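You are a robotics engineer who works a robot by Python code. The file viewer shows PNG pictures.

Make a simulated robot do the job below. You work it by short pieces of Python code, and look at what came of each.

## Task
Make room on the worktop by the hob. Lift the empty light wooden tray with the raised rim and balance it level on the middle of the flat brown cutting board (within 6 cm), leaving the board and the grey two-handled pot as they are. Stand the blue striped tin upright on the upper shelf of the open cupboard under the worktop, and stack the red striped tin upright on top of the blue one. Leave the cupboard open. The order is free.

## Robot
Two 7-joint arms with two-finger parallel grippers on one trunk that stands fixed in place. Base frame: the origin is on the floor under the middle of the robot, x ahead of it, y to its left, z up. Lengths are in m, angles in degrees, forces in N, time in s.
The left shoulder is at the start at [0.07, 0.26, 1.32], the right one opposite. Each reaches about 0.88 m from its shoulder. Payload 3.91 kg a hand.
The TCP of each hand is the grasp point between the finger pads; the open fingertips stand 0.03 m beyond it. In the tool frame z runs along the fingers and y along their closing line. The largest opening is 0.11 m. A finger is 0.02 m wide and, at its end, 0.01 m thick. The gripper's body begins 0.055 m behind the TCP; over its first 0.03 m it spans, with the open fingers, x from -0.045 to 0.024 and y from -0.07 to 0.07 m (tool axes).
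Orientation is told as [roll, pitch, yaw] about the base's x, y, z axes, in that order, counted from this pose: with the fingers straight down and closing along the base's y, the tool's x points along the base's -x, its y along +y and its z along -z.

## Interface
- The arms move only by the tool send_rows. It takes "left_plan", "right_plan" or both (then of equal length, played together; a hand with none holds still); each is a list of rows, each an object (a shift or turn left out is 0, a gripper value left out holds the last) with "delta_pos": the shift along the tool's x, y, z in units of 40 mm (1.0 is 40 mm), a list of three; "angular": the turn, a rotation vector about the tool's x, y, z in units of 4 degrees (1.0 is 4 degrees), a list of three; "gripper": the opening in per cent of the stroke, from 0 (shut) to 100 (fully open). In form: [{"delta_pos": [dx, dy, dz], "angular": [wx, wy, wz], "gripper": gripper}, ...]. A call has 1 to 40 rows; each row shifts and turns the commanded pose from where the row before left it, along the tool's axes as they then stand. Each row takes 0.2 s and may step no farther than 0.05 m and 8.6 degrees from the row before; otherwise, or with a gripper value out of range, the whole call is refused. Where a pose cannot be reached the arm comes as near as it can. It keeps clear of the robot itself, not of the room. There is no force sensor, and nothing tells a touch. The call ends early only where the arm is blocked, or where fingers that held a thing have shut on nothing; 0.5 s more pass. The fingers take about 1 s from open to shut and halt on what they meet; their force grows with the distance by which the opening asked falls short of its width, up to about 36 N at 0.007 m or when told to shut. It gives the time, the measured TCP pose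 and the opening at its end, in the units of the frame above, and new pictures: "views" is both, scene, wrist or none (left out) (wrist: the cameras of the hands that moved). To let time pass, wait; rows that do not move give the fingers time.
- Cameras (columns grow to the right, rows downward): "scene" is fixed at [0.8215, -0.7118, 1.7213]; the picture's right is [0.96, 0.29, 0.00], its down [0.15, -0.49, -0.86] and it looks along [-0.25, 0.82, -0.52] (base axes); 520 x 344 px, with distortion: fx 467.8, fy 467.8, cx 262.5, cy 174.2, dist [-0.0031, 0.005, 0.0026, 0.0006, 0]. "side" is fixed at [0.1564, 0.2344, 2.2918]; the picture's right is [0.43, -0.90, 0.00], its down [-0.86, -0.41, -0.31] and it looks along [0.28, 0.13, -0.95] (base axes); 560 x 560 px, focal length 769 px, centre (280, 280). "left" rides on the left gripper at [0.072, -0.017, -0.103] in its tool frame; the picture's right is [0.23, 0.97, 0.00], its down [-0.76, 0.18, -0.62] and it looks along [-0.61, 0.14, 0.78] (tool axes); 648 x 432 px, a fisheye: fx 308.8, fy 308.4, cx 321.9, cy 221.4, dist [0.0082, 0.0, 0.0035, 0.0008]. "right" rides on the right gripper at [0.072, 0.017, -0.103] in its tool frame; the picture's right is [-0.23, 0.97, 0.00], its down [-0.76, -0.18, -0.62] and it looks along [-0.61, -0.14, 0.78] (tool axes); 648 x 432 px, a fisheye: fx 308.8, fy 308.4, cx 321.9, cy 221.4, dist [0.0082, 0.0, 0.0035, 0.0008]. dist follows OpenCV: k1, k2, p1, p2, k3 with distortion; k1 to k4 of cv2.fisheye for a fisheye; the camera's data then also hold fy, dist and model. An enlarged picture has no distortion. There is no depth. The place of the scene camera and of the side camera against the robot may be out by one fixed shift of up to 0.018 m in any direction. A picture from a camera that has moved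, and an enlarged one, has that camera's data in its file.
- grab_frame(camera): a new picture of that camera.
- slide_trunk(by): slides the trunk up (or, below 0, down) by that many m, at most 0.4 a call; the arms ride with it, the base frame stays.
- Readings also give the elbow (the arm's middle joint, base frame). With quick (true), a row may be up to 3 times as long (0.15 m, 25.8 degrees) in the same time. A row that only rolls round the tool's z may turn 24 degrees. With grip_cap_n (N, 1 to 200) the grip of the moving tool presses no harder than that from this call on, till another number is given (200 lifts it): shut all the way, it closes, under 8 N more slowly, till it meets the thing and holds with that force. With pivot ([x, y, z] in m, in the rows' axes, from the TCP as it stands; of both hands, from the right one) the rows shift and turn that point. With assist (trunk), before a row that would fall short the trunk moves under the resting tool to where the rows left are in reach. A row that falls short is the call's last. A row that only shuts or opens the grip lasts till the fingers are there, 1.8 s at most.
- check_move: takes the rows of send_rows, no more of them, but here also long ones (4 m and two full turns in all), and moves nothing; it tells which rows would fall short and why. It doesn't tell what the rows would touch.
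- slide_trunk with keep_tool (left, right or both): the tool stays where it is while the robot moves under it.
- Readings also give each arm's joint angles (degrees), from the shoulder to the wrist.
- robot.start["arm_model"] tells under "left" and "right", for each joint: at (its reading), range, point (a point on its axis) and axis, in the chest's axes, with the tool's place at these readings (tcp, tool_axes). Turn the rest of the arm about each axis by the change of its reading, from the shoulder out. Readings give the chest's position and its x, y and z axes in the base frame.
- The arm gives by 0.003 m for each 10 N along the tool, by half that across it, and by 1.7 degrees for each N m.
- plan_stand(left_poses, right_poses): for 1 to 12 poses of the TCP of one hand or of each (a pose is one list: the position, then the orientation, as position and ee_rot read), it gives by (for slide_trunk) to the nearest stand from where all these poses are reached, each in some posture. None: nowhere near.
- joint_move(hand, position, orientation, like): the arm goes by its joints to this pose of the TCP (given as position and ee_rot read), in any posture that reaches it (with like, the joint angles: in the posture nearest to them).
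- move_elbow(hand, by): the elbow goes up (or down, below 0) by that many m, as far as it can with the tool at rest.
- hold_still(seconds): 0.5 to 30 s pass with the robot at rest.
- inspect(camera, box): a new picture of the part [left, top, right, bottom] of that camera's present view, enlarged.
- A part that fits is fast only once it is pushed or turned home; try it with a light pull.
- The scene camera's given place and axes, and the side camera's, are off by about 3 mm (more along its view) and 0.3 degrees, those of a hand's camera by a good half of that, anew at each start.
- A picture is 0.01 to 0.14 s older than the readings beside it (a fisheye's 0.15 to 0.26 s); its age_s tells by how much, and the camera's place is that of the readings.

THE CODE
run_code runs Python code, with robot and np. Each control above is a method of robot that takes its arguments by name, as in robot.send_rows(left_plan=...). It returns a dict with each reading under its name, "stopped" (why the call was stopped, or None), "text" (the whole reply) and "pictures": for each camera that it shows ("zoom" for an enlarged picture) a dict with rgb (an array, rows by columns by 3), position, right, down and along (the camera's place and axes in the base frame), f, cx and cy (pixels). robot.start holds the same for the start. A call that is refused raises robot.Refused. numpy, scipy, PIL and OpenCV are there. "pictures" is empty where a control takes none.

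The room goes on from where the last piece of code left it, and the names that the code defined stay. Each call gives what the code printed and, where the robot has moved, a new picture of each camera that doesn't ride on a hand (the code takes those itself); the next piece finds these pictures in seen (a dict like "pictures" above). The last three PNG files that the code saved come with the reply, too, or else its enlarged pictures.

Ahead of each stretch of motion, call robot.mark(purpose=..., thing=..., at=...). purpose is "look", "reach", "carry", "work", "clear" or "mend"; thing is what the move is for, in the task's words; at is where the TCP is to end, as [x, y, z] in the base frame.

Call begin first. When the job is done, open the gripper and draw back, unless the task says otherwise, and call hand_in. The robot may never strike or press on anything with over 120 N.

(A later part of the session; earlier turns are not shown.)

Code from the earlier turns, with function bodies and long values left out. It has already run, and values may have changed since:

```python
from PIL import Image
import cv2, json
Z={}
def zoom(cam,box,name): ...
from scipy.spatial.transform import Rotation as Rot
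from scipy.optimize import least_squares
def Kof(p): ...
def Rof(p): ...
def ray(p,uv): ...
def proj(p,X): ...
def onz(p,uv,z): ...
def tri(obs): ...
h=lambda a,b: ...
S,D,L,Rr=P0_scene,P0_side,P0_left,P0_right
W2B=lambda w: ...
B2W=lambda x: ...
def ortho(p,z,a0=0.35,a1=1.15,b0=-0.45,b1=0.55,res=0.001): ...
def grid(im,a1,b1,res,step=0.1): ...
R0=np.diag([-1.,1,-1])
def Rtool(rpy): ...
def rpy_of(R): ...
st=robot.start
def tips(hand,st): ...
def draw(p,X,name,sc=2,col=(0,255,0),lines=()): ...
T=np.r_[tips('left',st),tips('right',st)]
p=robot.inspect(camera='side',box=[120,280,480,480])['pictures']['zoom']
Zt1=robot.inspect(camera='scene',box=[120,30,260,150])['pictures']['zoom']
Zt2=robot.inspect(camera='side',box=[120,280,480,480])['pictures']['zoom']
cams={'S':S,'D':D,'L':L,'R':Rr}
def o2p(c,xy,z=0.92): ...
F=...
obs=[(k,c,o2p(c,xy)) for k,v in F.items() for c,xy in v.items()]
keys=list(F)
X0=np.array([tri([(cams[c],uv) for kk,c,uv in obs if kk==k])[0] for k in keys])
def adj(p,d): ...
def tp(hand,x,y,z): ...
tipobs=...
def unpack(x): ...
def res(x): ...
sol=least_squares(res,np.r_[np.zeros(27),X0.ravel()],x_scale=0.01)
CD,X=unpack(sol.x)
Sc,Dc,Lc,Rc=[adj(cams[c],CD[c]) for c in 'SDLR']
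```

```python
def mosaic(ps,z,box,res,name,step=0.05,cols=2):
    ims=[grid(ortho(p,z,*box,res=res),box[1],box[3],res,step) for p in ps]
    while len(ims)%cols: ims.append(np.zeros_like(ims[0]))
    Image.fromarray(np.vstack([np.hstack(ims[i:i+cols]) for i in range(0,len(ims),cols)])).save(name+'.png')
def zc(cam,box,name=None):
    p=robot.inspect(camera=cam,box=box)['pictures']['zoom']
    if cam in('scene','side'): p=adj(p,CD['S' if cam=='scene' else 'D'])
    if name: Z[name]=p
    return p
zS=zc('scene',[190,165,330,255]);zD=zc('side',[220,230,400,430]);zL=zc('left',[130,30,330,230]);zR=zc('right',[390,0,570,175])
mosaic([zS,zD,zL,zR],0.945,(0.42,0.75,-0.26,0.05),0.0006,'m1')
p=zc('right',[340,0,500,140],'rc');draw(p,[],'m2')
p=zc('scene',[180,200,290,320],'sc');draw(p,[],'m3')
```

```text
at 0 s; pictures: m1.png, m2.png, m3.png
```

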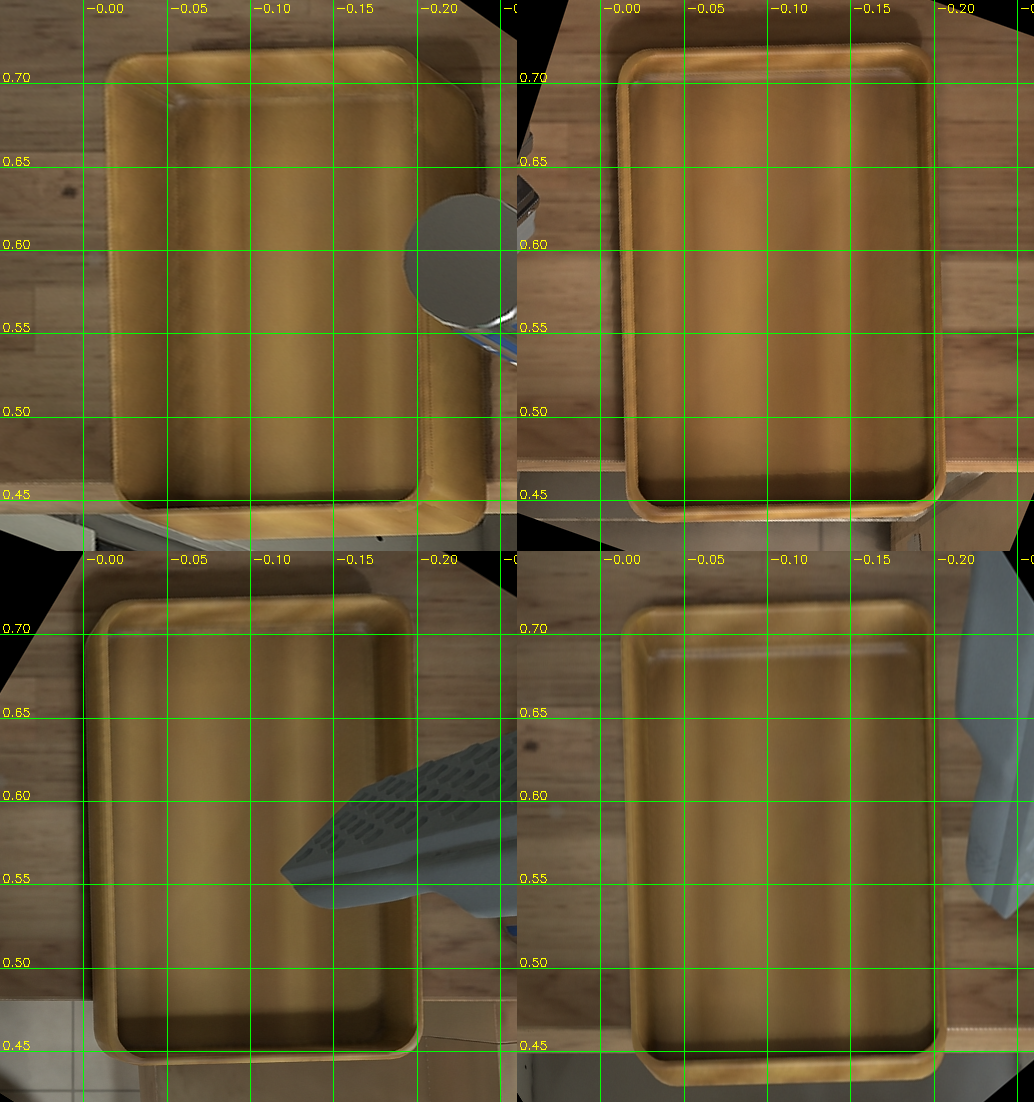

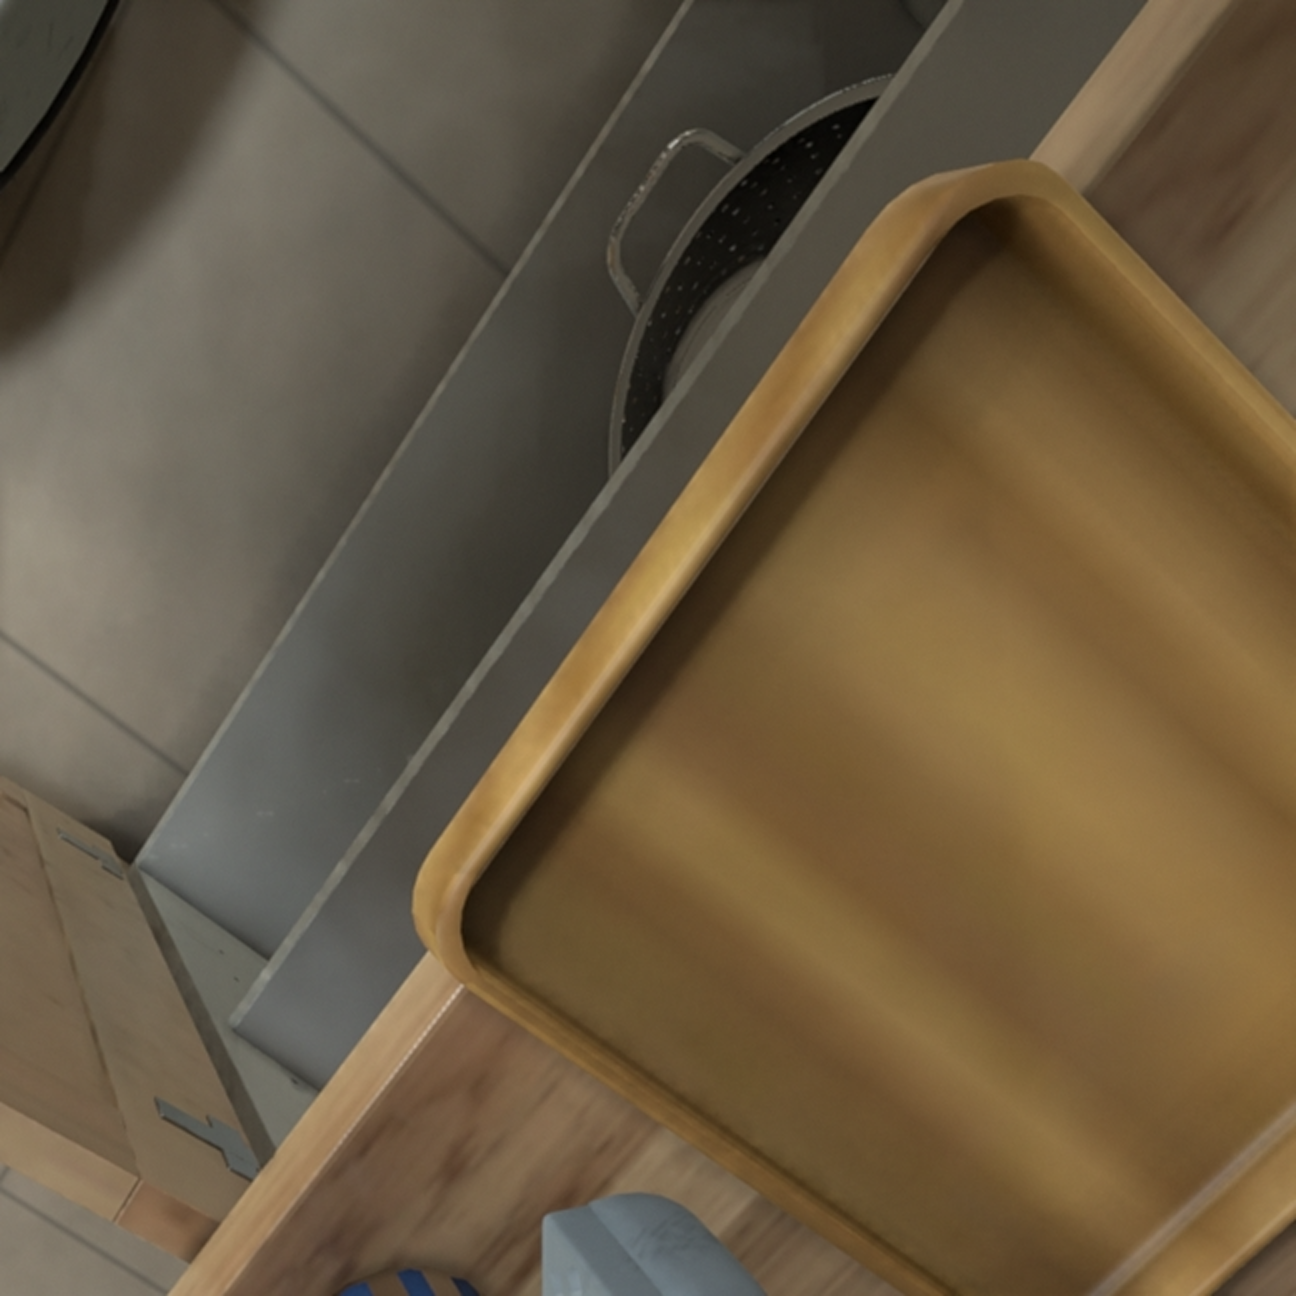

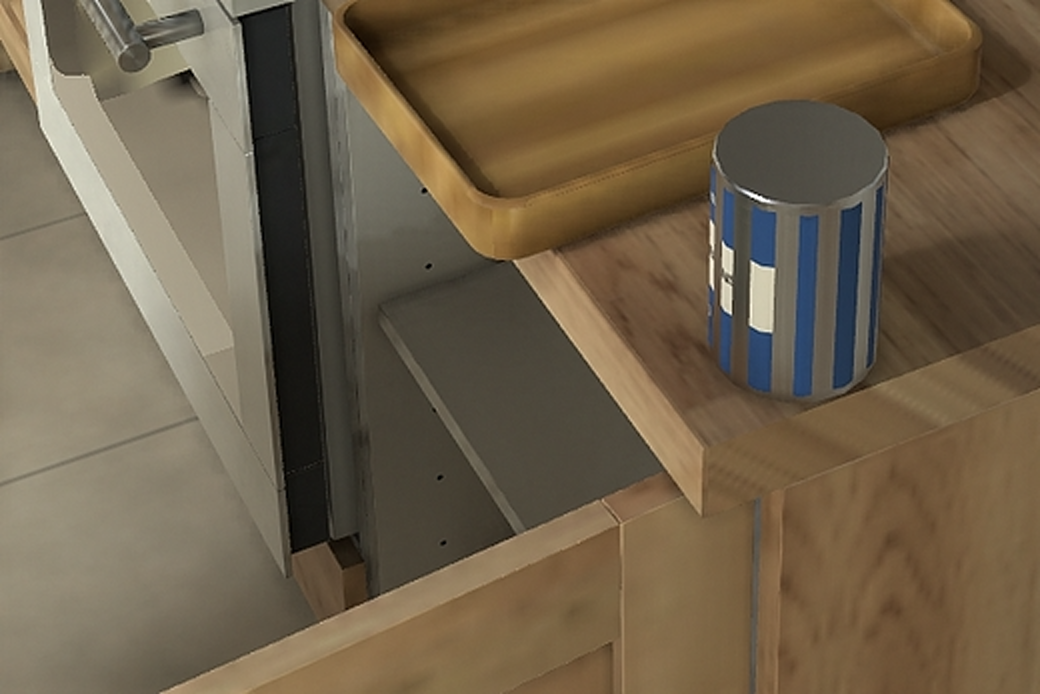

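```python
def onw(p,uv,axis,val):
    o,d=ray(p,uv);o=B2W(o);d=B2W(d);return o+d*(val-o[axis])/d[axis]
sc,rc=Z['sc'],Z['rc']
for z in (0.42,0.45,0.48,0.5,0.52,0.55):
    print(z,'S left end',onw(sc,h(382,306),2,z),onw(sc,h(527,528),2,z),'R',onw(rc,h(237,1027),2,z),onw(rc,h(963,1),2,z))
Zt2c=adj(Zt2,CD['D'])
for z in (0.08,0.1,0.12,0.14):
    print('floor',z,onw(rc,h(139,866),2,z),onw(rc,h(694,1),2,z),'D',onw(Zt2c,h(197,791),2,z),onw(Zt2c,h(520,678),2,z))
print('worktop thickness',onw(sc,h(705,448),0,0.4805),onw(sc,h(702,515),0,0.4805))
print('side panel front',onw(sc,h(762,500),1,-0.351),onw(sc,h(755,690),1,-0.351))
print('door top',[onw(sc,h(*u),2,0.872) for u in[(603,500),(621,523),(165,692)]])
print('door R',[onw(Rc,h(*u),2,0.872) for u in[(266,68),(271,53),(740,272)]], onw(Rc,h(462,28),2,0.105))
print('door D',[onw(Dc,h(*u),2,0.872) for u in[(881,730),(1083,1119),(1058,1119)]])
print('base',[onw(Dc,h(*u),2,0.25) for u in[(660,1024),(530,1056),(840,1119)]])
zS=zc('scene',[265,100,385,190]);zD=zc('side',[60,90,280,280]);zL=zc('left',[280,160,480,300]);zR=zc('right',[550,70,648,230])
mosaic([zS,zD,zL,zR],1.035,(0.74,1.07,-0.14,0.22),0.0006,'m1')
zS=zc('scene',[255,175,385,275]);zD=zc('side',[310,140,470,360]);zR=zc('right',[370,120,460,210])
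mosaic([zS,zD,zR],1.017,(0.48,0.86,-0.38,-0.22),0.0004,'m2',cols=3)
```

```text
0.42 S left end [0.5878 0.3322 0.42  ] [0.5875 0.0856 0.42  ] R [ 0.5812 -0.3228  0.42  ] [0.5787 0.1616 0.42  ]
0.45 S left end [0.576  0.2994 0.45  ] [0.5756 0.0585 0.45  ] R [ 0.5719 -0.3186  0.45  ] [0.5695 0.1517 0.45  ]
0.48 S left end [0.5641 0.2666 0.48  ] [0.5637 0.0314 0.48  ] R [ 0.5626 -0.3144  0.48  ] [0.5602 0.1417 0.48  ]
0.5 S left end [0.5561 0.2448 0.5   ] [0.5558 0.0133 0.5   ] R [ 0.5564 -0.3115  0.5   ] [0.5541 0.1351 0.5   ]
0.52 S left end [0.5482 0.2229 0.52  ] [ 0.5479 -0.0048  0.52  ] R [ 0.5501 -0.3087  0.52  ] [0.5479 0.1284 0.52  ]
0.55 S left end [0.5363 0.1901 0.55  ] [ 0.536  -0.0319  0.55  ] R [ 0.5408 -0.3045  0.55  ] [0.5386 0.1185 0.55  ]
floor 0.08 [ 0.5573 -0.321   0.08  ] [0.556 0.195 0.08 ] D [0.5495 0.2429 0.08  ] [ 0.548  -0.0674  0.08  ]
floor 0.1 [ 0.5529 -0.3189  0.1   ] [0.5517 0.1895 0.1   ] D [0.5469 0.2411 0.1   ] [ 0.5455 -0.0664  0.1   ]
floor 0.12 [ 0.5486 -0.3168  0.12  ] [0.5474 0.1841 0.12  ] D [0.5444 0.2394 0.12  ] [ 0.5429 -0.0653  0.12  ]
floor 0.14 [ 0.5443 -0.3148  0.14  ] [0.5431 0.1786 0.14  ] D [0.5419 0.2376 0.14  ] [ 0.5404 -0.0643  0.14  ]
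worktop thickness [ 0.4805 -0.3488  0.9081] [ 0.4805 -0.3468  0.8671]
side panel front [ 0.5079 -0.351   0.867 ] [ 0.5068 -0.351   0.7482]
door top [array([ 0.4445, -0.3233,  0.872 ]), array([ 0.4453, -0.339 ,  0.872 ]), array([ 0.2429, -0.3363,  0.872 ])]
door R [array([-0.0472, -0.3654,  0.872 ]), array([-0.0474, -0.3493,  0.872 ]), array([ 0.4711, -0.3294,  0.872 ])] [-0.0612 -0.3578  0.105 ]
door D [array([ 0.4457, -0.3304,  0.872 ]), array([ 0.0708, -0.3612,  0.872 ]), array([ 0.078 , -0.3407,  0.872 ])]
base [array([ 0.2662, -0.0817,  0.25  ]), array([0.2845, 0.087 , 0.25  ]), array([ 0.0849, -0.254 ,  0.25  ])]
at 0 s; pictures: m1.png, m2.png
```

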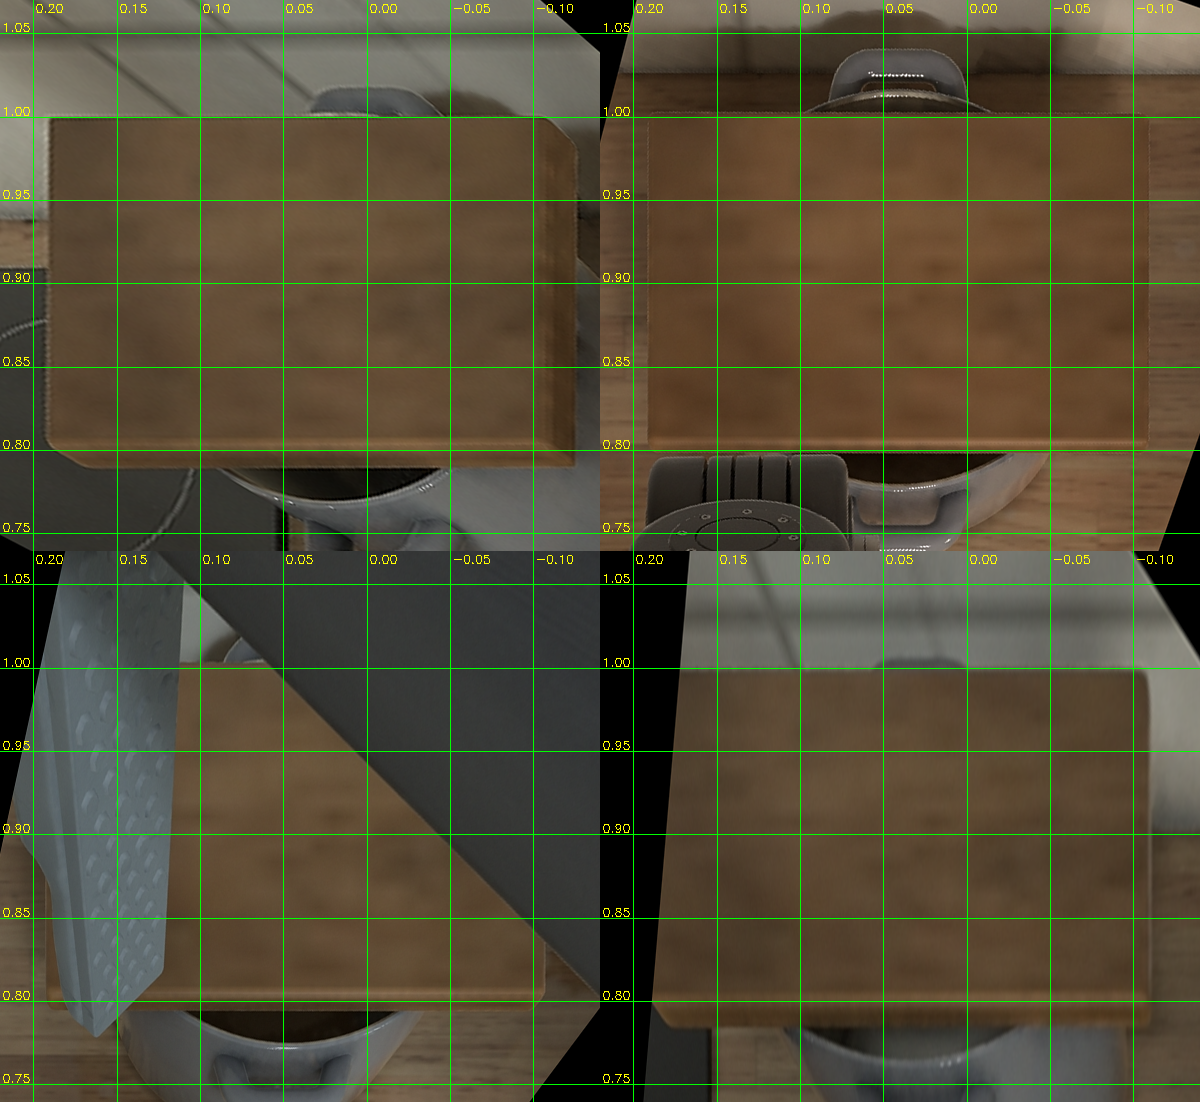

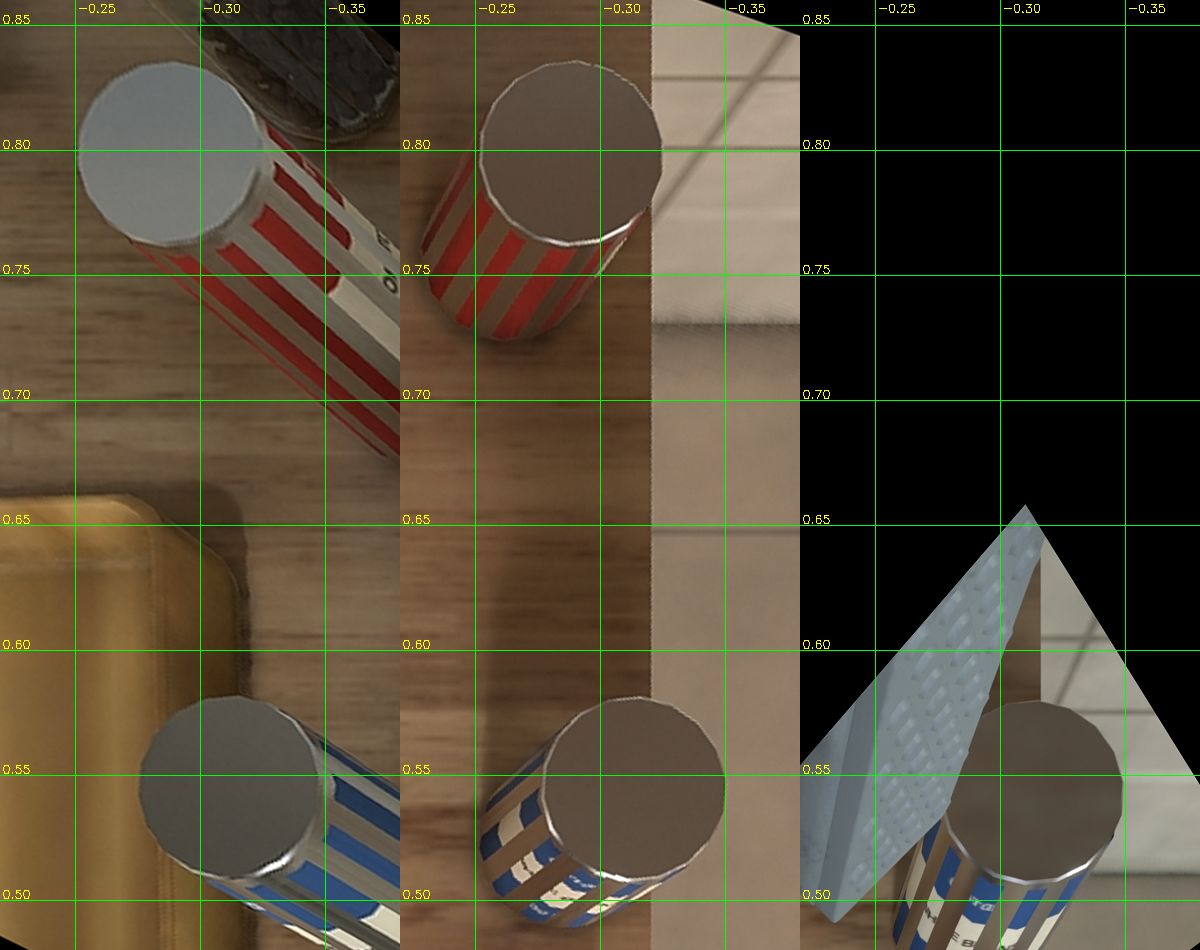

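```python
AM=robot.start['arm_model']
def fk(q,hand='left',cz=1.3194):
    m=AM[hand];P=np.array(m['point']);A=np.array(m['axis']);A=A/np.linalg.norm(A,axis=1)[:,None]
    dq=np.radians(np.array(q)-m['at']);R=np.eye(3);t=np.zeros(3);ps=[];ax=[]
    for i in range(7):
        ps.append(R@P[i]+t);ax.append(R@A[i])
        k=A[i];K=np.array([[0,-k[2],k[1]],[k[2],0,-k[0]],[-k[1],k[0],0]])
        Ri=np.eye(3)+np.sin(dq[i])*K+(1-np.cos(dq[i]))*K@K
        t=t+R@(P[i]-Ri@P[i]);R=R@Ri
    o=np.array([0.0006,0.0006,cz])
    U,_,Vt=np.linalg.svd(np.array(m['tool_axes']).T)
    return R@np.array(m['tcp'])+t+o,R@U@Vt,np.array(ps)+o,np.array(ax)
def ik(p,R,q0,hand='left',cz=1.3194,it=60,lam=0.02):
    q=np.array(q0,float);rg=np.array(AM[hand]['range'])
    for _ in range(it):
        x,Rx,ps,ax=fk(q,hand,cz)
        e=np.r_[p-x,Rot.from_matrix(R@Rx.T).as_rotvec()*0.3]
        if np.linalg.norm(e)<1e-5:break
        J=np.r_[np.cross(ax,x-ps).T,ax.T*0.3]
        d=J.T@np.linalg.solve(J@J.T+lam**2*np.eye(6),e)
        d*=min(1,0.3/np.abs(d).max())
        q=np.clip(q+np.degrees(d),rg[:,0],rg[:,1])
    return q,np.linalg.norm(e)
def Rside(yawW,pitch,camup=False):
    # fingers point at yawW (worktop frame), 'pitch' below horizontal
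    R=Rtool([0,-(90-pitch),yawW+45])
    return R@np.diag([-1.,-1,1]) if camup else R
def Rdown(yawW): return Rtool([0,0,yawW+45])
rng=np.random.default_rng(0)
def family(pw,R,hand='left',cz=1.3194,n=40):
    rg=np.array(AM[hand]['range']);out=[]
    for _ in range(n):
        q,e=ik(W2B(pw),R,rng.uniform(rg[:,0],rg[:,1]),hand,cz)
        if e<1e-3: out.append((q,B2W(fk(q,hand,cz)[2])))
    out.sort(key=lambda o:o[1][3][2]);return out
def show(name,f,k=6):
    print(name,len(f))
    for i in sorted(set(np.linspace(0,len(f)-1,k).astype(int))) if f else []:
        q,ps=f[i];print('   ',np.round(q),'elb',np.round(ps[3],2),'j5',np.round(ps[4],2),'j6',np.round(ps[5],2))
show('tray grasp',family([0.58,-0.016,0.948],Rdown(1.4)))
show('tray place rot',family([0.81,0.04,1.075],Rdown(90)))
show('tray place norot',family([0.90,0.133,1.075],Rdown(0)))
for cu in (False,True):
    show('blue %s'%cu,family([0.545,-0.313,0.978],Rside(-40,25,cu)))
    show('red %s'%cu,family([0.7985,-0.2885,0.978],Rside(-35,25,cu)))
    show('shelf %s'%cu,family([0.63,0.0,0.57],Rside(-20,25,cu),cz=1.05))
r=robot.check_move(left_plan=[{'delta_pos':[0,0,2]}]);print(r)
```

```text
tray grasp 8
    [  79.  -19.   97.  113.   84.  -14. -137.] elb [ 0.42 -0.19  1.24] j5 [ 0.59 -0.03  1.21] j6 [ 0.58 -0.02  1.14]
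    [  79.  -19.   97.  113.   84.  -14. -137.] elb [ 0.42 -0.19  1.24] j5 [ 0.59 -0.03  1.21] j6 [ 0.58 -0.02  1.14]
    [  79.  -19.   97.  113.   84.  -14. -137.] elb [ 0.42 -0.19  1.24] j5 [ 0.59 -0.03  1.21] j6 [ 0.58 -0.02  1.14]
    [ 109.    0.  147.  116.   31.   -4. -148.] elb [ 0.51 -0.11  1.42] j5 [ 0.58 -0.02  1.22] j6 [ 0.58 -0.02  1.14]
    [ 109.    0.  147.  116.   31.   -4. -148.] elb [ 0.51 -0.11  1.42] j5 [ 0.58 -0.02  1.22] j6 [ 0.58 -0.02  1.14]
    [ 109.    0.  147.  116.   31.   -4. -148.] elb [ 0.51 -0.11  1.42] j5 [ 0.58 -0.02  1.22] j6 [ 0.58 -0.02  1.14]
tray place rot 14
    [ 102.   54. -111.   55.  -84.   12. -135.] elb [0.61 0.17 1.36] j5 [0.8  0.03 1.34] j6 [0.81 0.04 1.26]
    [ 97.  17. 100.  55.  84.  12. -27.] elb [ 0.58 -0.02  1.36] j5 [0.8  0.05 1.34] j6 [0.81 0.04 1.26]
    [ 97.  17. 100.  55.  84.  12. -27.] elb [ 0.58 -0.02  1.36] j5 [0.8  0.05 1.34] j6 [0.81 0.04 1.26]
    [ 98.  17. 102.  56.  82.  15. -28.] elb [ 0.58 -0.02  1.36] j5 [0.8  0.06 1.34] j6 [0.81 0.04 1.26]
    [ 112.   51. -136.   62.  -71.   25. -126.] elb [0.61 0.16 1.39] j5 [0.78 0.02 1.34] j6 [0.81 0.04 1.26]
    [ -57.  139.    6.   72.  -35.   40. -103.] elb [0.59 0.13 1.45] j5 [0.76 0.03 1.32] j6 [0.81 0.04 1.27]
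tray place norot 15
    [  59.   41.   22.   40.   -2. -107.    1.] elb [0.6  0.13 1.2 ] j5 [0.83 0.13 1.24] j6 [0.9  0.13 1.27]
    [  60.   41.   17.   39.   11. -107.   -9.] elb [0.6  0.13 1.2 ] j5 [0.83 0.12 1.24] j6 [0.9  0.13 1.27]
    [  68.   46.   24.   24.  -43. -101.   37.] elb [0.61 0.16 1.25] j5 [0.84 0.18 1.25] j6 [0.9  0.13 1.27]
    [ 75.  39.   6.  16.  47. -96. -42.] elb [0.61 0.1  1.27] j5 [0.84 0.08 1.26] j6 [0.9  0.13 1.27]
    [ 82.  49.   3.   2. -45. -85.  41.] elb [0.61 0.16 1.32] j5 [0.84 0.18 1.27] j6 [0.9  0.13 1.27]
    [ 82.  49.   3.   2. -45. -85.  41.] elb [0.61 0.16 1.32] j5 [0.84 0.18 1.27] j6 [0.9  0.13 1.27]
blue False 19
    [ 10.  -6. -23. 106.  41. -47. -20.] elb [0.27 0.03 0.95] j5 [ 0.35 -0.17  1.03] j6 [ 0.41 -0.2   1.06]
    [ 18.   9. -43. 105.  53. -53.  -6.] elb [0.36 0.06 0.97] j5 [ 0.36 -0.16  1.02] j6 [ 0.41 -0.2   1.06]
    [  69.   27. -122.  105.   50.  -80.   72.] elb [0.57 0.01 1.18] j5 [ 0.44 -0.13  1.04] j6 [ 0.41 -0.2   1.06]
    [  80.   25. -121.  107.  -16.  -82.  136.] elb [ 0.58 -0.01  1.24] j5 [ 0.46 -0.17  1.11] j6 [ 0.41 -0.2   1.06]
    [  83.   19. -121.  105.  -51.  -80.  172.] elb [ 0.56 -0.05  1.26] j5 [ 0.43 -0.21  1.13] j6 [ 0.41 -0.2   1.06]
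    [  94.   -2. -147.  103.  -68.  -68. -141.] elb [ 0.48 -0.16  1.32] j5 [ 0.38 -0.23  1.12] j6 [ 0.41 -0.2   1.06]
red False 20
    [ 35.  -7.  24.  72.   3. -38. -22.] elb [ 0.38 -0.06  1.03] j5 [ 0.59 -0.16  1.04] j6 [ 0.66 -0.19  1.06]
    [ 35.  22. -25.  72.   4. -40.  35.] elb [0.49 0.07 1.04] j5 [ 0.62 -0.13  1.05] j6 [ 0.66 -0.19  1.06]
    [ 40.  30. -42.  72.   4. -41.  52.] elb [0.52 0.09 1.08] j5 [ 0.63 -0.12  1.05] j6 [ 0.66 -0.19  1.06]
    [ 55.  38. -73.  72.   2. -42.  80.] elb [0.57 0.1  1.14] j5 [ 0.64 -0.12  1.07] j6 [ 0.66 -0.19  1.06]
    [  76.   37. -113.   72.    0.  -42.  113.] elb [0.6  0.06 1.23] j5 [ 0.65 -0.13  1.1 ] j6 [ 0.66 -0.19  1.06]
    [  86.   31. -136.   72.   -1.  -42.  133.] elb [0.59 0.02 1.28] j5 [ 0.65 -0.14  1.12] j6 [ 0.66 -0.19  1.06]
shelf False 11
    [-17.   5.  12. 105.  11. -26.   9.] elb [0.2  0.22 0.68] j5 [0.4  0.09 0.65] j6 [0.47 0.06 0.65]
    [-17.  28. -17. 104.  37. -31.  25.] elb [0.3  0.3  0.72] j5 [0.4  0.1  0.65] j6 [0.47 0.06 0.65]
    [168. 142. 147. 103.  48. -35.  33.] elb [0.36 0.31 0.74] j5 [0.41 0.11 0.64] j6 [0.47 0.06 0.65]
    [  0.  47. -58. 102.  62. -41.  41.] elb [0.43 0.31 0.77] j5 [0.41 0.11 0.64] j6 [0.47 0.06 0.65]
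    [ 23.  52. -96.  99.  78. -51.  51.] elb [0.5  0.26 0.81] j5 [0.43 0.12 0.64] j6 [0.47 0.06 0.65]
    [  66.   32. -145.  100.  -75.  -97. -130.] elb [0.57 0.06 0.89] j5 [ 0.48 -0.01  0.69] j6 [0.47 0.06 0.65]
blue True 20
    [ 16.   7. -40. 105.  51. -52. 172.] elb [0.34 0.06 0.96] j5 [ 0.35 -0.16  1.02] j6 [ 0.41 -0.2   1.06]
    [  29.   19.  -64.  104.   62.  -60. -172.] elb [0.44 0.07 1.  ] j5 [ 0.37 -0.15  1.01] j6 [ 0.41 -0.2   1.06]
    [  75.   27. -125.  106.   29.  -81.  -86.] elb [0.57 0.01 1.21] j5 [ 0.46 -0.14  1.07] j6 [ 0.41 -0.2   1.06]
    [  80.   24. -121.  107.  -24.  -81.  -37.] elb [ 0.57 -0.02  1.24] j5 [ 0.45 -0.18  1.12] j6 [ 0.41 -0.2   1.06]
    [  86.   13. -127.  103.  -64.  -77.   11.] elb [ 0.54 -0.08  1.27] j5 [ 0.42 -0.22  1.13] j6 [ 0.41 -0.2   1.06]
    [  94.   -2. -147.  103.  -68.  -68.   39.] elb [ 0.48 -0.15  1.32] j5 [ 0.38 -0.23  1.12] j6 [ 0.41 -0.2   1.06]
red True 27
    [ 32.  -0.  12.  72.   3. -39. 172.] elb [ 0.4  -0.02  1.02] j5 [ 0.59 -0.15  1.04] j6 [ 0.66 -0.19  1.06]
    [  35.   23.  -26.   72.    4.  -40. -145.] elb [0.49 0.07 1.04] j5 [ 0.62 -0.13  1.05] j6 [ 0.66 -0.19  1.06]
    [  71.   38. -103.   72.    1.  -42.  -76.] elb [0.59 0.08 1.21] j5 [ 0.65 -0.12  1.09] j6 [ 0.66 -0.19  1.06]
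    [  82.   34. -125.   72.   -0.  -42.  -57.] elb [0.6  0.04 1.26] j5 [ 0.65 -0.13  1.11] j6 [ 0.66 -0.19  1.06]
    [ 90. -12. 147.  72.  -4. -39.  41.] elb [ 0.46 -0.17  1.29] j5 [ 0.61 -0.19  1.12] j6 [ 0.66 -0.19  1.06]
    [  91.   26. -147.   72.   -2.  -42.  -35.] elb [ 0.59 -0.    1.3 ] j5 [ 0.65 -0.15  1.12] j6 [ 0.66 -0.19  1.06]
shelf True 18
    [ -17.    4.   14.  105.    9.  -26. -172.] elb [0.2  0.21 0.68] j5 [0.4  0.09 0.65] j6 [0.47 0.06 0.65]
    [ -6. -16.  43. 105. -16. -27. 172.] elb [0.16 0.09 0.68] j5 [0.39 0.08 0.65] j6 [0.47 0.06 0.65]
    [ -17.   26.  -15.  104.   35.  -30. -156.] elb [0.3  0.3  0.71] j5 [0.4  0.1  0.65] j6 [0.47 0.06 0.65]
    [  -6.   43.  -45.  102.   55.  -38. -143.] elb [0.4  0.31 0.76] j5 [0.41 0.11 0.64] j6 [0.47 0.06 0.65]
    [  32.   51. -112.   98.   84.  -55. -125.] elb [0.52 0.24 0.82] j5 [0.43 0.13 0.64] j6 [0.47 0.06 0.65]
    [  64.   34. -141.   98.  -84.  -98.   55.] elb [0.57 0.07 0.88] j5 [ 0.47 -0.01  0.69] j6 [0.47 0.06 0.65]
{'stopped': None, 'text': 'every row is in reach', 'every row is in reach': '', 'pictures': {}}
at 0 s; pictures: scene, side
```

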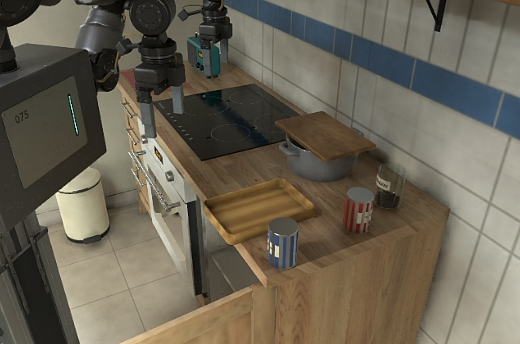

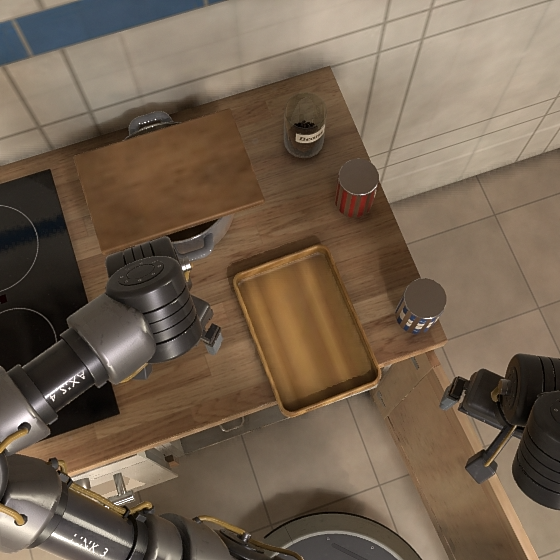

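```python
def ikp(p,R,qp,hand='left',cz=1.3194,q0=None,w=None,it=150):
    # solution nearest to qp
    q=np.array(qp if q0 is None else q0,float);rg=np.array(AM[hand]['range']);qp=np.array(qp,float)
    for _ in range(it):
        x,Rx,ps,ax=fk(q,hand,cz)
        e=np.r_[p-x,Rot.from_matrix(R@Rx.T).as_rotvec()*0.3]
        J=np.r_[np.cross(ax,x-ps).T,ax.T*0.3]
        n=np.linalg.svd(J)[2][-1]
        d=J.T@np.linalg.solve(J@J.T+1e-4*np.eye(6),e)+0.3*n*(n@np.radians(qp-q))
        d*=min(1,0.2/max(np.abs(d).max(),1e-9));q=np.clip(q+np.degrees(d),rg[:,0],rg[:,1])
    return ik(p,R,q,hand,cz)
def desc(q,cz=1.3194):
    x,R,ps,_=fk(q,'left',cz);ps=B2W(ps)
    return f"q {np.round(q)} elb {np.round(ps[3],3)} j5 {np.round(ps[4],3)} j6 {np.round(ps[5],3)} tcp {np.round(B2W(x),3)}"
for pit in (60,70,80):
  for qp in ([30,40,-30,90,0,-70,0],[40,60,-50,90,0,-70,40]):
    print('pitch',pit)
    R=Rside(1.4,pit)
    q,e=ikp(W2B([0.555,-0.016,1.03]),R,qp);print(round(e,4),desc(q))
    for w in ([0.58,-0.016,0.952],[0.6,-0.016,1.10],[0.75,0.06,1.12],[0.9,0.133,1.08]):
        q,e=ik(W2B(w),R,q);print('   ',round(e,4),desc(q))
for y in (0.15,0.19):
    for uv in [(175,103),(213,305)]:
        o,d=ray(Sc,h(*uv));print(y,o+d*(y-o[1])/d[1])
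```

```text
pitch 60
0.065 q [  12.   42.  -26.  141.   24. -115.   55.] elb [0.467 0.245 1.041] j5 [0.449 0.034 1.14 ] j6 [ 0.458 -0.018  1.197] tcp [ 0.569 -0.044  1.045]
    0.0 q [   4.   41.  -26.  129.   28. -108.   52.] elb [0.434 0.267 1.026] j5 [0.456 0.039 1.073] j6 [ 0.485 -0.018  1.117] tcp [ 0.58  -0.016  0.952]
    0.1306 q [  35.   55.  -44.  139.   48. -115.   44.] elb [0.553 0.237 1.141] j5 [0.49  0.021 1.206] j6 [ 0.497 -0.016  1.273] tcp [ 0.629 -0.06   1.145]
    0.0486 q [  24.   40.    5.  114.   36. -115.    4.] elb [0.51  0.206 1.069] j5 [0.619 0.061 1.217] j6 [0.654 0.058 1.286] tcp [0.77  0.059 1.136]
    0.0 q [ 39.  33.  23.  75.  35. -96. -25.] elb [0.543 0.133 1.098] j5 [0.749 0.097 1.203] j6 [0.805 0.131 1.245] tcp [0.9   0.133 1.08 ]
pitch 60
0.0524 q [  30.   56.  -59.  141.   47. -115.   59.] elb [0.538 0.254 1.126] j5 [0.451 0.038 1.143] j6 [ 0.459 -0.018  1.196] tcp [ 0.566 -0.039  1.04 ]
    0.0 q [  22.   53.  -59.  129.   57. -109.   50.] elb [0.512 0.263 1.095] j5 [0.455 0.037 1.071] j6 [ 0.485 -0.018  1.117] tcp [ 0.58  -0.016  0.952]
    0.1166 q [  59.   62.  -80.  140.   68. -115.   45.] elb [0.586 0.236 1.221] j5 [0.491 0.023 1.206] j6 [ 0.499 -0.017  1.272] tcp [ 0.627 -0.057  1.138]
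    0.0538 q [  24.   44.    1.  113.   43. -115.    2.] elb [0.517 0.221 1.082] j5 [0.619 0.059 1.217] j6 [0.654 0.058 1.286] tcp [0.772 0.06  1.138]
    0.0 q [ 40.  34.  21.  74.  43. -96. -31.] elb [0.546 0.132 1.103] j5 [0.752 0.09  1.205] j6 [0.805 0.131 1.245] tcp [0.9   0.133 1.08 ]
pitch 70
0.1175 q [  19.   45.  -32.  139.   43. -115.   43.] elb [0.496 0.237 1.065] j5 [0.464 0.022 1.152] j6 [ 0.485 -0.016  1.217] tcp [ 0.59  -0.056  1.063]
    0.011 q [   9.   40.  -29.  126.   49. -115.   33.] elb [0.451 0.247 1.029] j5 [0.471 0.019 1.078] j6 [ 0.515 -0.018  1.131] tcp [ 0.585 -0.019  0.954]
    0.2003 q [  40.   55.  -43.  137.   57. -115.   35.] elb [0.564 0.228 1.156] j5 [0.506 0.012 1.227] j6 [ 0.517 -0.011  1.301] tcp [ 0.651 -0.066  1.178]
    0.0957 q [  31.   32.   16.  109.   18. -115.    6.] elb [0.513 0.151 1.063] j5 [0.644 0.064 1.237] j6 [0.682 0.058 1.304] tcp [0.792 0.056 1.149]
    0.0 q [  44.   35.   25.   68.   15. -102.   -9.] elb [0.558 0.136 1.121] j5 [0.771 0.117 1.217] j6 [0.835 0.131 1.259] tcp [0.9   0.133 1.08 ]
pitch 70
0.1044 q [  38.   57.  -64.  139.   66. -115.   45.] elb [0.554 0.24  1.145] j5 [0.465 0.024 1.153] j6 [ 0.486 -0.016  1.215] tcp [ 0.586 -0.053  1.058]
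    0.0224 q [  24.   51.  -57.  125.   74. -115.   30.] elb [0.516 0.245 1.09 ] j5 [0.472 0.016 1.076] j6 [ 0.515 -0.018  1.131] tcp [ 0.59  -0.022  0.956]
    0.1919 q [  58.   61.  -71.  137.   74. -115.   35.] elb [0.586 0.233 1.218] j5 [0.506 0.013 1.226] j6 [ 0.518 -0.012  1.299] tcp [ 0.651 -0.065  1.173]
    0.0991 q [  30.   35.   12.  108.   24. -115.    4.] elb [0.518 0.166 1.069] j5 [0.644 0.062 1.237] j6 [0.681 0.058 1.305] tcp [0.793 0.058 1.151]
    0.0 q [  44.   36.   23.   68.   21. -102.  -14.] elb [0.559 0.136 1.123] j5 [0.772 0.112 1.218] j6 [0.835 0.131 1.259] tcp [0.9   0.133 1.08 ]
pitch 80
0.1893 q [  19.   39.  -20.  136.   42. -115.   34.] elb [0.485 0.21  1.045] j5 [0.484 0.012 1.17 ] j6 [ 0.51  -0.012  1.24 ] tcp [ 0.619 -0.062  1.092]
    0.0616 q [   7.   24.   -4.  122.   29. -115.   25.] elb [0.392 0.188 0.978] j5 [0.497 0.009 1.088] j6 [ 0.546 -0.017  1.142] tcp [ 0.608 -0.029  0.962]
    0.291 q [  32.   36.   -8.  135.   30. -115.   28.] elb [0.523 0.154 1.074] j5 [0.521 0.008 1.257] j6 [ 0.529 -0.002  1.333] tcp [ 0.674 -0.064  1.227]
    0.1419 q [  37.   28.   22.  102.    6. -115.    8.] elb [0.525 0.113 1.077] j5 [0.67  0.066 1.255] j6 [0.711 0.06  1.32 ] tcp [0.813 0.052 1.161]
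    0.0 q [  50.   38.   25.   57.    3. -107.   -1.] elb [0.577 0.134 1.156] j5 [0.798 0.13  1.232] j6 [0.867 0.132 1.267] tcp [0.9   0.133 1.08 ]
pitch 80
0.181 q [  31.   52.  -46.  136.   65. -115.   34.] elb [0.539 0.234 1.117] j5 [0.484 0.013 1.169] j6 [ 0.511 -0.012  1.238] tcp [ 0.616 -0.062  1.088]
    0.0683 q [   9.   32.  -15.  122.   45. -115.   23.] elb [0.428 0.214 1.003] j5 [0.496 0.006 1.087] j6 [ 0.546 -0.017  1.142] tcp [ 0.612 -0.029  0.964]
    0.287 q [  35.   45.  -20.  135.   44. -115.   28.] elb [0.547 0.191 1.112] j5 [0.521 0.009 1.256] j6 [ 0.53  -0.003  1.332] tcp [ 0.674 -0.064  1.224]
    0.1427 q [  37.   30.   21.  102.    9. -115.    7.] elb [0.527 0.12  1.078] j5 [0.67  0.065 1.255] j6 [0.711 0.059 1.32 ] tcp [0.814 0.053 1.161]
    0.0 q [  50.   38.   24.   57.    6. -107.   -3.] elb [0.577 0.134 1.156] j5 [0.798 0.127 1.232] j6 [0.867 0.132 1.267] tcp [0.9   0.133 1.08 ]
0.15 [0.1481 0.15   1.4121]
0.15 [0.1468 0.15   1.1553]
0.19 [0.1171 0.19   1.3979]
0.19 [0.1158 0.19   1.1293]
at 0 s; pictures: none, as the robot has not moved
```

```python
from scipy.interpolate import BSpline
from scipy.spatial.transform import Slerp
CUR={'p':np.array(st['left_position']),'R':Rtool(st['left_ee_rot']),'q':np.array(st['left_joint angles']),'cz':st['chest position'][2]}
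def dense(wps,p0,R0_,blend=0.05):
    # wps: list of (worktop-frame position, rotation); corners are rounded off
    P=[np.array(p0)]+[W2B(w[0]) for w in wps];Rs=[R0_]+[w[1] for w in wps]
    seg=[max(np.linalg.norm(P[i+1]-P[i]),Rot.from_matrix(Rs[i].T@Rs[i+1]).magnitude()*0.3,1e-6) for i in range(len(wps))]
    s=np.r_[0,np.cumsum(seg)];u=np.linspace(0,s[-1],400)
    Q=Rot.from_matrix(np.array(Rs));Qs=Slerp(s,Q)(u).as_quat()
    for i in range(1,len(Qs)):
        if Qs[i]@Qs[i-1]<0: Qs[i]*=-1
    X=np.c_[np.array([np.interp(u,s,np.array(P)[:,k]) for k in range(3)]).T,Qs]
    k=min(int(blend/(u[1]-u[0])),398)
    if k>0 and len(wps)>1:
        Xp=np.r_[2*X[0]-X[k:0:-1],X,2*X[-1]-X[-2:-k-2:-1]];ker=np.ones(2*k+1)/(2*k+1)
        X=np.array([np.convolve(Xp[:,j],ker,'valid') for j in range(7)]).T
    return u,X
def poses(wps,step=0.03,blend=0.04,p0=None,R0_=None,ramp=3):
    p0=CUR['p'] if p0 is None else p0;R0_=CUR['R'] if R0_ is None else R0_
    u,X=dense(wps,p0,R0_,blend);n=1
    while True:
        v=np.array([min(1,(i+1)/(ramp+.5),(n-i)/(ramp+1.)) for i in range(n)])
        if v.sum()*step>=u[-1]:break
        n+=1
    t=np.cumsum(v)/v.sum()*u[-1]
    Y=np.array([np.interp(t,u,X[:,j]) for j in range(7)]).T
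    return [(y[:3],Rot.from_quat(y[3:]).as_matrix()) for y in Y]
def torows(ps,p0=None,R0_=None):
    p=CUR['p'] if p0 is None else p0;R=CUR['R'] if R0_ is None else R0_;rows=[]
    for pn,Rn in ps:
        rows.append({'delta_pos':(R.T@(pn-p)/0.04).tolist(),'angular':(np.degrees(Rot.from_matrix(R.T@Rn).as_rotvec())/4).tolist()});p,R=pn,Rn
    return rows
def sim(ps,q=None,cz=None,every=3):
    q=CUR['q'] if q is None else q;cz=CUR['cz'] if cz is None else cz
    for i,(p,R) in enumerate(ps):
        q,e=ik(p,R,q,cz=cz)
        if i%every==0 or i==len(ps)-1: print(i,round(e,4),desc(q,cz))
    return q
for yaw,pl in ((90,[0.81,0.0415]),(45,[0.9015-0.065,0.0415+0.065]),(1.4,[0.90,0.133])):
    print('yaw',yaw)
    wp=[([0.58,-0.0165,1.03],Rdown(1.4)),([0.58,-0.0165,0.95],Rdown(1.4)),([0.58,-0.0165,1.12],Rdown(1.4)),(pl+[1.12],Rdown(yaw)),(pl+[1.075],Rdown(yaw))]
    ps=poses(wp,step=0.04,blend=0.005);qend=sim(ps,every=4);print(len(ps),robot.check_move(left_plan=torows(ps))['text'])
```

```text
yaw 90
0 0.0 q [  4. 135.   9. 125. -69.  43. 138.] elb [0.428 0.311 1.594] j5 [0.505 0.094 1.553] j6 [0.558 0.093 1.496] tcp [0.558 0.093 1.306]
4 0.0 q [-19. 130.  14. 130. -57.  22. 171.] elb [0.511 0.258 1.548] j5 [0.539 0.051 1.443] j6 [0.568 0.044 1.372] tcp [0.568 0.044 1.182]
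8 0.1222 q [-66. 122.  54. 121. -70.   1. 172.] elb [0.6   0.206 1.392] j5 [ 0.578 -0.015  1.317] j6 [ 0.582 -0.017  1.24 ] tcp [ 0.587 -0.021  1.05 ]
12 0.1275 q [-66. 123.  51. 120. -66.  -1. 172.] elb [0.601 0.197 1.394] j5 [ 0.581 -0.019  1.306] j6 [ 0.583 -0.021  1.229] tcp [ 0.591 -0.026  1.039]
16 0.1546 q [-66. 118.  70. 117. -84.  10. 172.] elb [0.595 0.227 1.394] j5 [ 0.593 -0.007  1.386] j6 [ 0.607 -0.012  1.31 ] tcp [ 0.608 -0.021  1.12 ]
20 0.2221 q [-66. 118.  71.  99. -84.   8. 172.] elb [0.595 0.228 1.393] j5 [0.665 0.005 1.401] j6 [ 0.682 -0.001  1.325] tcp [ 0.696 -0.02   1.137]
24 0.3134 q [-66. 122.  76.  77. -84.   1. 172.] elb [0.598 0.201 1.405] j5 [0.727 0.011 1.449] j6 [ 0.749 -0.001  1.376] tcp [ 0.801 -0.032  1.196]
28 0.4145 q [-66. 126.  87.  65. -84. -14. 172.] elb [0.598 0.18  1.418] j5 [0.744 0.018 1.503] j6 [ 0.769 -0.007  1.434] tcp [ 0.867 -0.038  1.275]
29 0.4125 q [-66. 125.  86.  66. -84. -13. 172.] elb [0.598 0.183 1.416] j5 [0.745 0.02  1.497] j6 [ 0.77  -0.003  1.427] tcp [ 0.865 -0.033  1.265]
30 left hand would fall short: row 6, 7, 8, 9, 10, 12, 18, 19, 20, 21, 22, 23, 24, 25, 26, 27, 28, 29, 30 (row 6: joint 7 at its end (1 is at the shoulder); short by 0.028 m and 4.0 degrees; another posture of the arm reaches the last pose; with assist the robot looks for a place from which the rows are in reach)
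yaw 45
0 0.0 q [  4. 135.   9. 125. -69.  43. 137.] elb [0.428 0.311 1.594] j5 [0.505 0.094 1.553] j6 [0.558 0.093 1.497] tcp [0.558 0.093 1.307]
4 0.0 q [-18. 130.  14. 130. -58.  23. 170.] elb [0.509 0.26  1.549] j5 [0.538 0.052 1.446] j6 [0.568 0.045 1.375] tcp [0.568 0.045 1.185]
8 0.116 q [-66. 121.  55. 122. -71.   1. 172.] elb [0.599 0.211 1.391] j5 [ 0.577 -0.012  1.322] j6 [ 0.581 -0.014  1.244] tcp [ 0.586 -0.017  1.054]
12 0.1274 q [-66. 124.  48. 120. -64.  -2. 172.] elb [0.602 0.192 1.395] j5 [ 0.582 -0.02   1.298] j6 [ 0.584 -0.022  1.22 ] tcp [ 0.592 -0.028  1.031]
16 0.1143 q [-64. 117.  67. 116. -84.  11. 172.] elb [0.592 0.237 1.396] j5 [0.603 0.003 1.386] j6 [ 0.617 -0.001  1.31 ] tcp [ 0.618 -0.008  1.12 ]
20 0.0465 q [-63. 116.  60.  79. -84.  12. 172.] elb [0.592 0.239 1.393] j5 [0.742 0.059 1.386] j6 [0.758 0.065 1.31 ] tcp [0.763 0.058 1.121]
24 0.0364 q [-66. 126.  44.  50. -75.  27. 172.] elb [0.603 0.183 1.396] j5 [0.812 0.081 1.37 ] j6 [0.837 0.106 1.301] tcp [0.845 0.098 1.111]
25 0.0476 q [-66. 125.  45.  51. -74.  27. 172.] elb [0.603 0.185 1.395] j5 [0.811 0.082 1.368] j6 [0.837 0.105 1.299] tcp [0.848 0.095 1.109]
26 left hand would fall short: row 6, 7, 8, 9, 10, 23 (row 6: joint 7 at its end (1 is at the shoulder); short by 0.024 m and 4.0 degrees; another posture of the arm reaches the last pose; with assist the robot looks for a place from which the rows are in reach)
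yaw 1.4
0 0.0 q [  4. 135.   9. 125. -69.  43. 138.] elb [0.428 0.311 1.594] j5 [0.505 0.094 1.553] j6 [0.558 0.093 1.496] tcp [0.558 0.093 1.306]
4 0.0 q [-19. 130.  14. 130. -57.  22. 171.] elb [0.512 0.258 1.547] j5 [0.54  0.05  1.442] j6 [0.568 0.043 1.371] tcp [0.568 0.043 1.181]
8 0.124 q [-66. 122.  54. 121. -69.   1. 172.] elb [0.6   0.204 1.393] j5 [ 0.579 -0.016  1.316] j6 [ 0.582 -0.018  1.238] tcp [ 0.588 -0.022  1.048]
12 0.1276 q [-66. 123.  52. 121. -67.  -0. 172.] elb [0.601 0.199 1.394] j5 [ 0.58  -0.019  1.309] j6 [ 0.583 -0.021  1.231] tcp [ 0.59  -0.026  1.041]
16 0.0541 q [-62. 116.  64. 112. -84.  11. 172.] elb [0.589 0.242 1.399] j5 [0.621 0.01  1.386] j6 [0.636 0.008 1.31 ] tcp [0.636 0.004 1.12 ]
20 0.0 q [-61. 119.  52.  72. -83.  17. 145.] elb [0.593 0.225 1.403] j5 [0.762 0.063 1.384] j6 [0.78  0.077 1.31 ] tcp [0.78  0.077 1.12 ]
24 0.0242 q [-66. 137.  -8.  40. -17.  65. 168.] elb [0.604 0.134 1.403] j5 [0.831 0.117 1.345] j6 [0.9   0.133 1.314] tcp [0.905 0.127 1.124]
26 0.0544 q [-66. 136.  -8.  40. -11.  63. 172.] elb [0.605 0.138 1.402] j5 [0.83  0.124 1.34 ] j6 [0.9   0.132 1.308] tcp [0.912 0.12  1.119]
27 left hand would fall short: row 6, 7, 8, 9, 10, 12, 23, 24 (row 6: joint 7 at its end (1 is at the shoulder); short by 0.029 m and 4.0 degrees; another posture of the arm reaches the last pose; with assist the robot looks for a place from which the rows are in reach)
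at 0 s; pictures: scene, side
```

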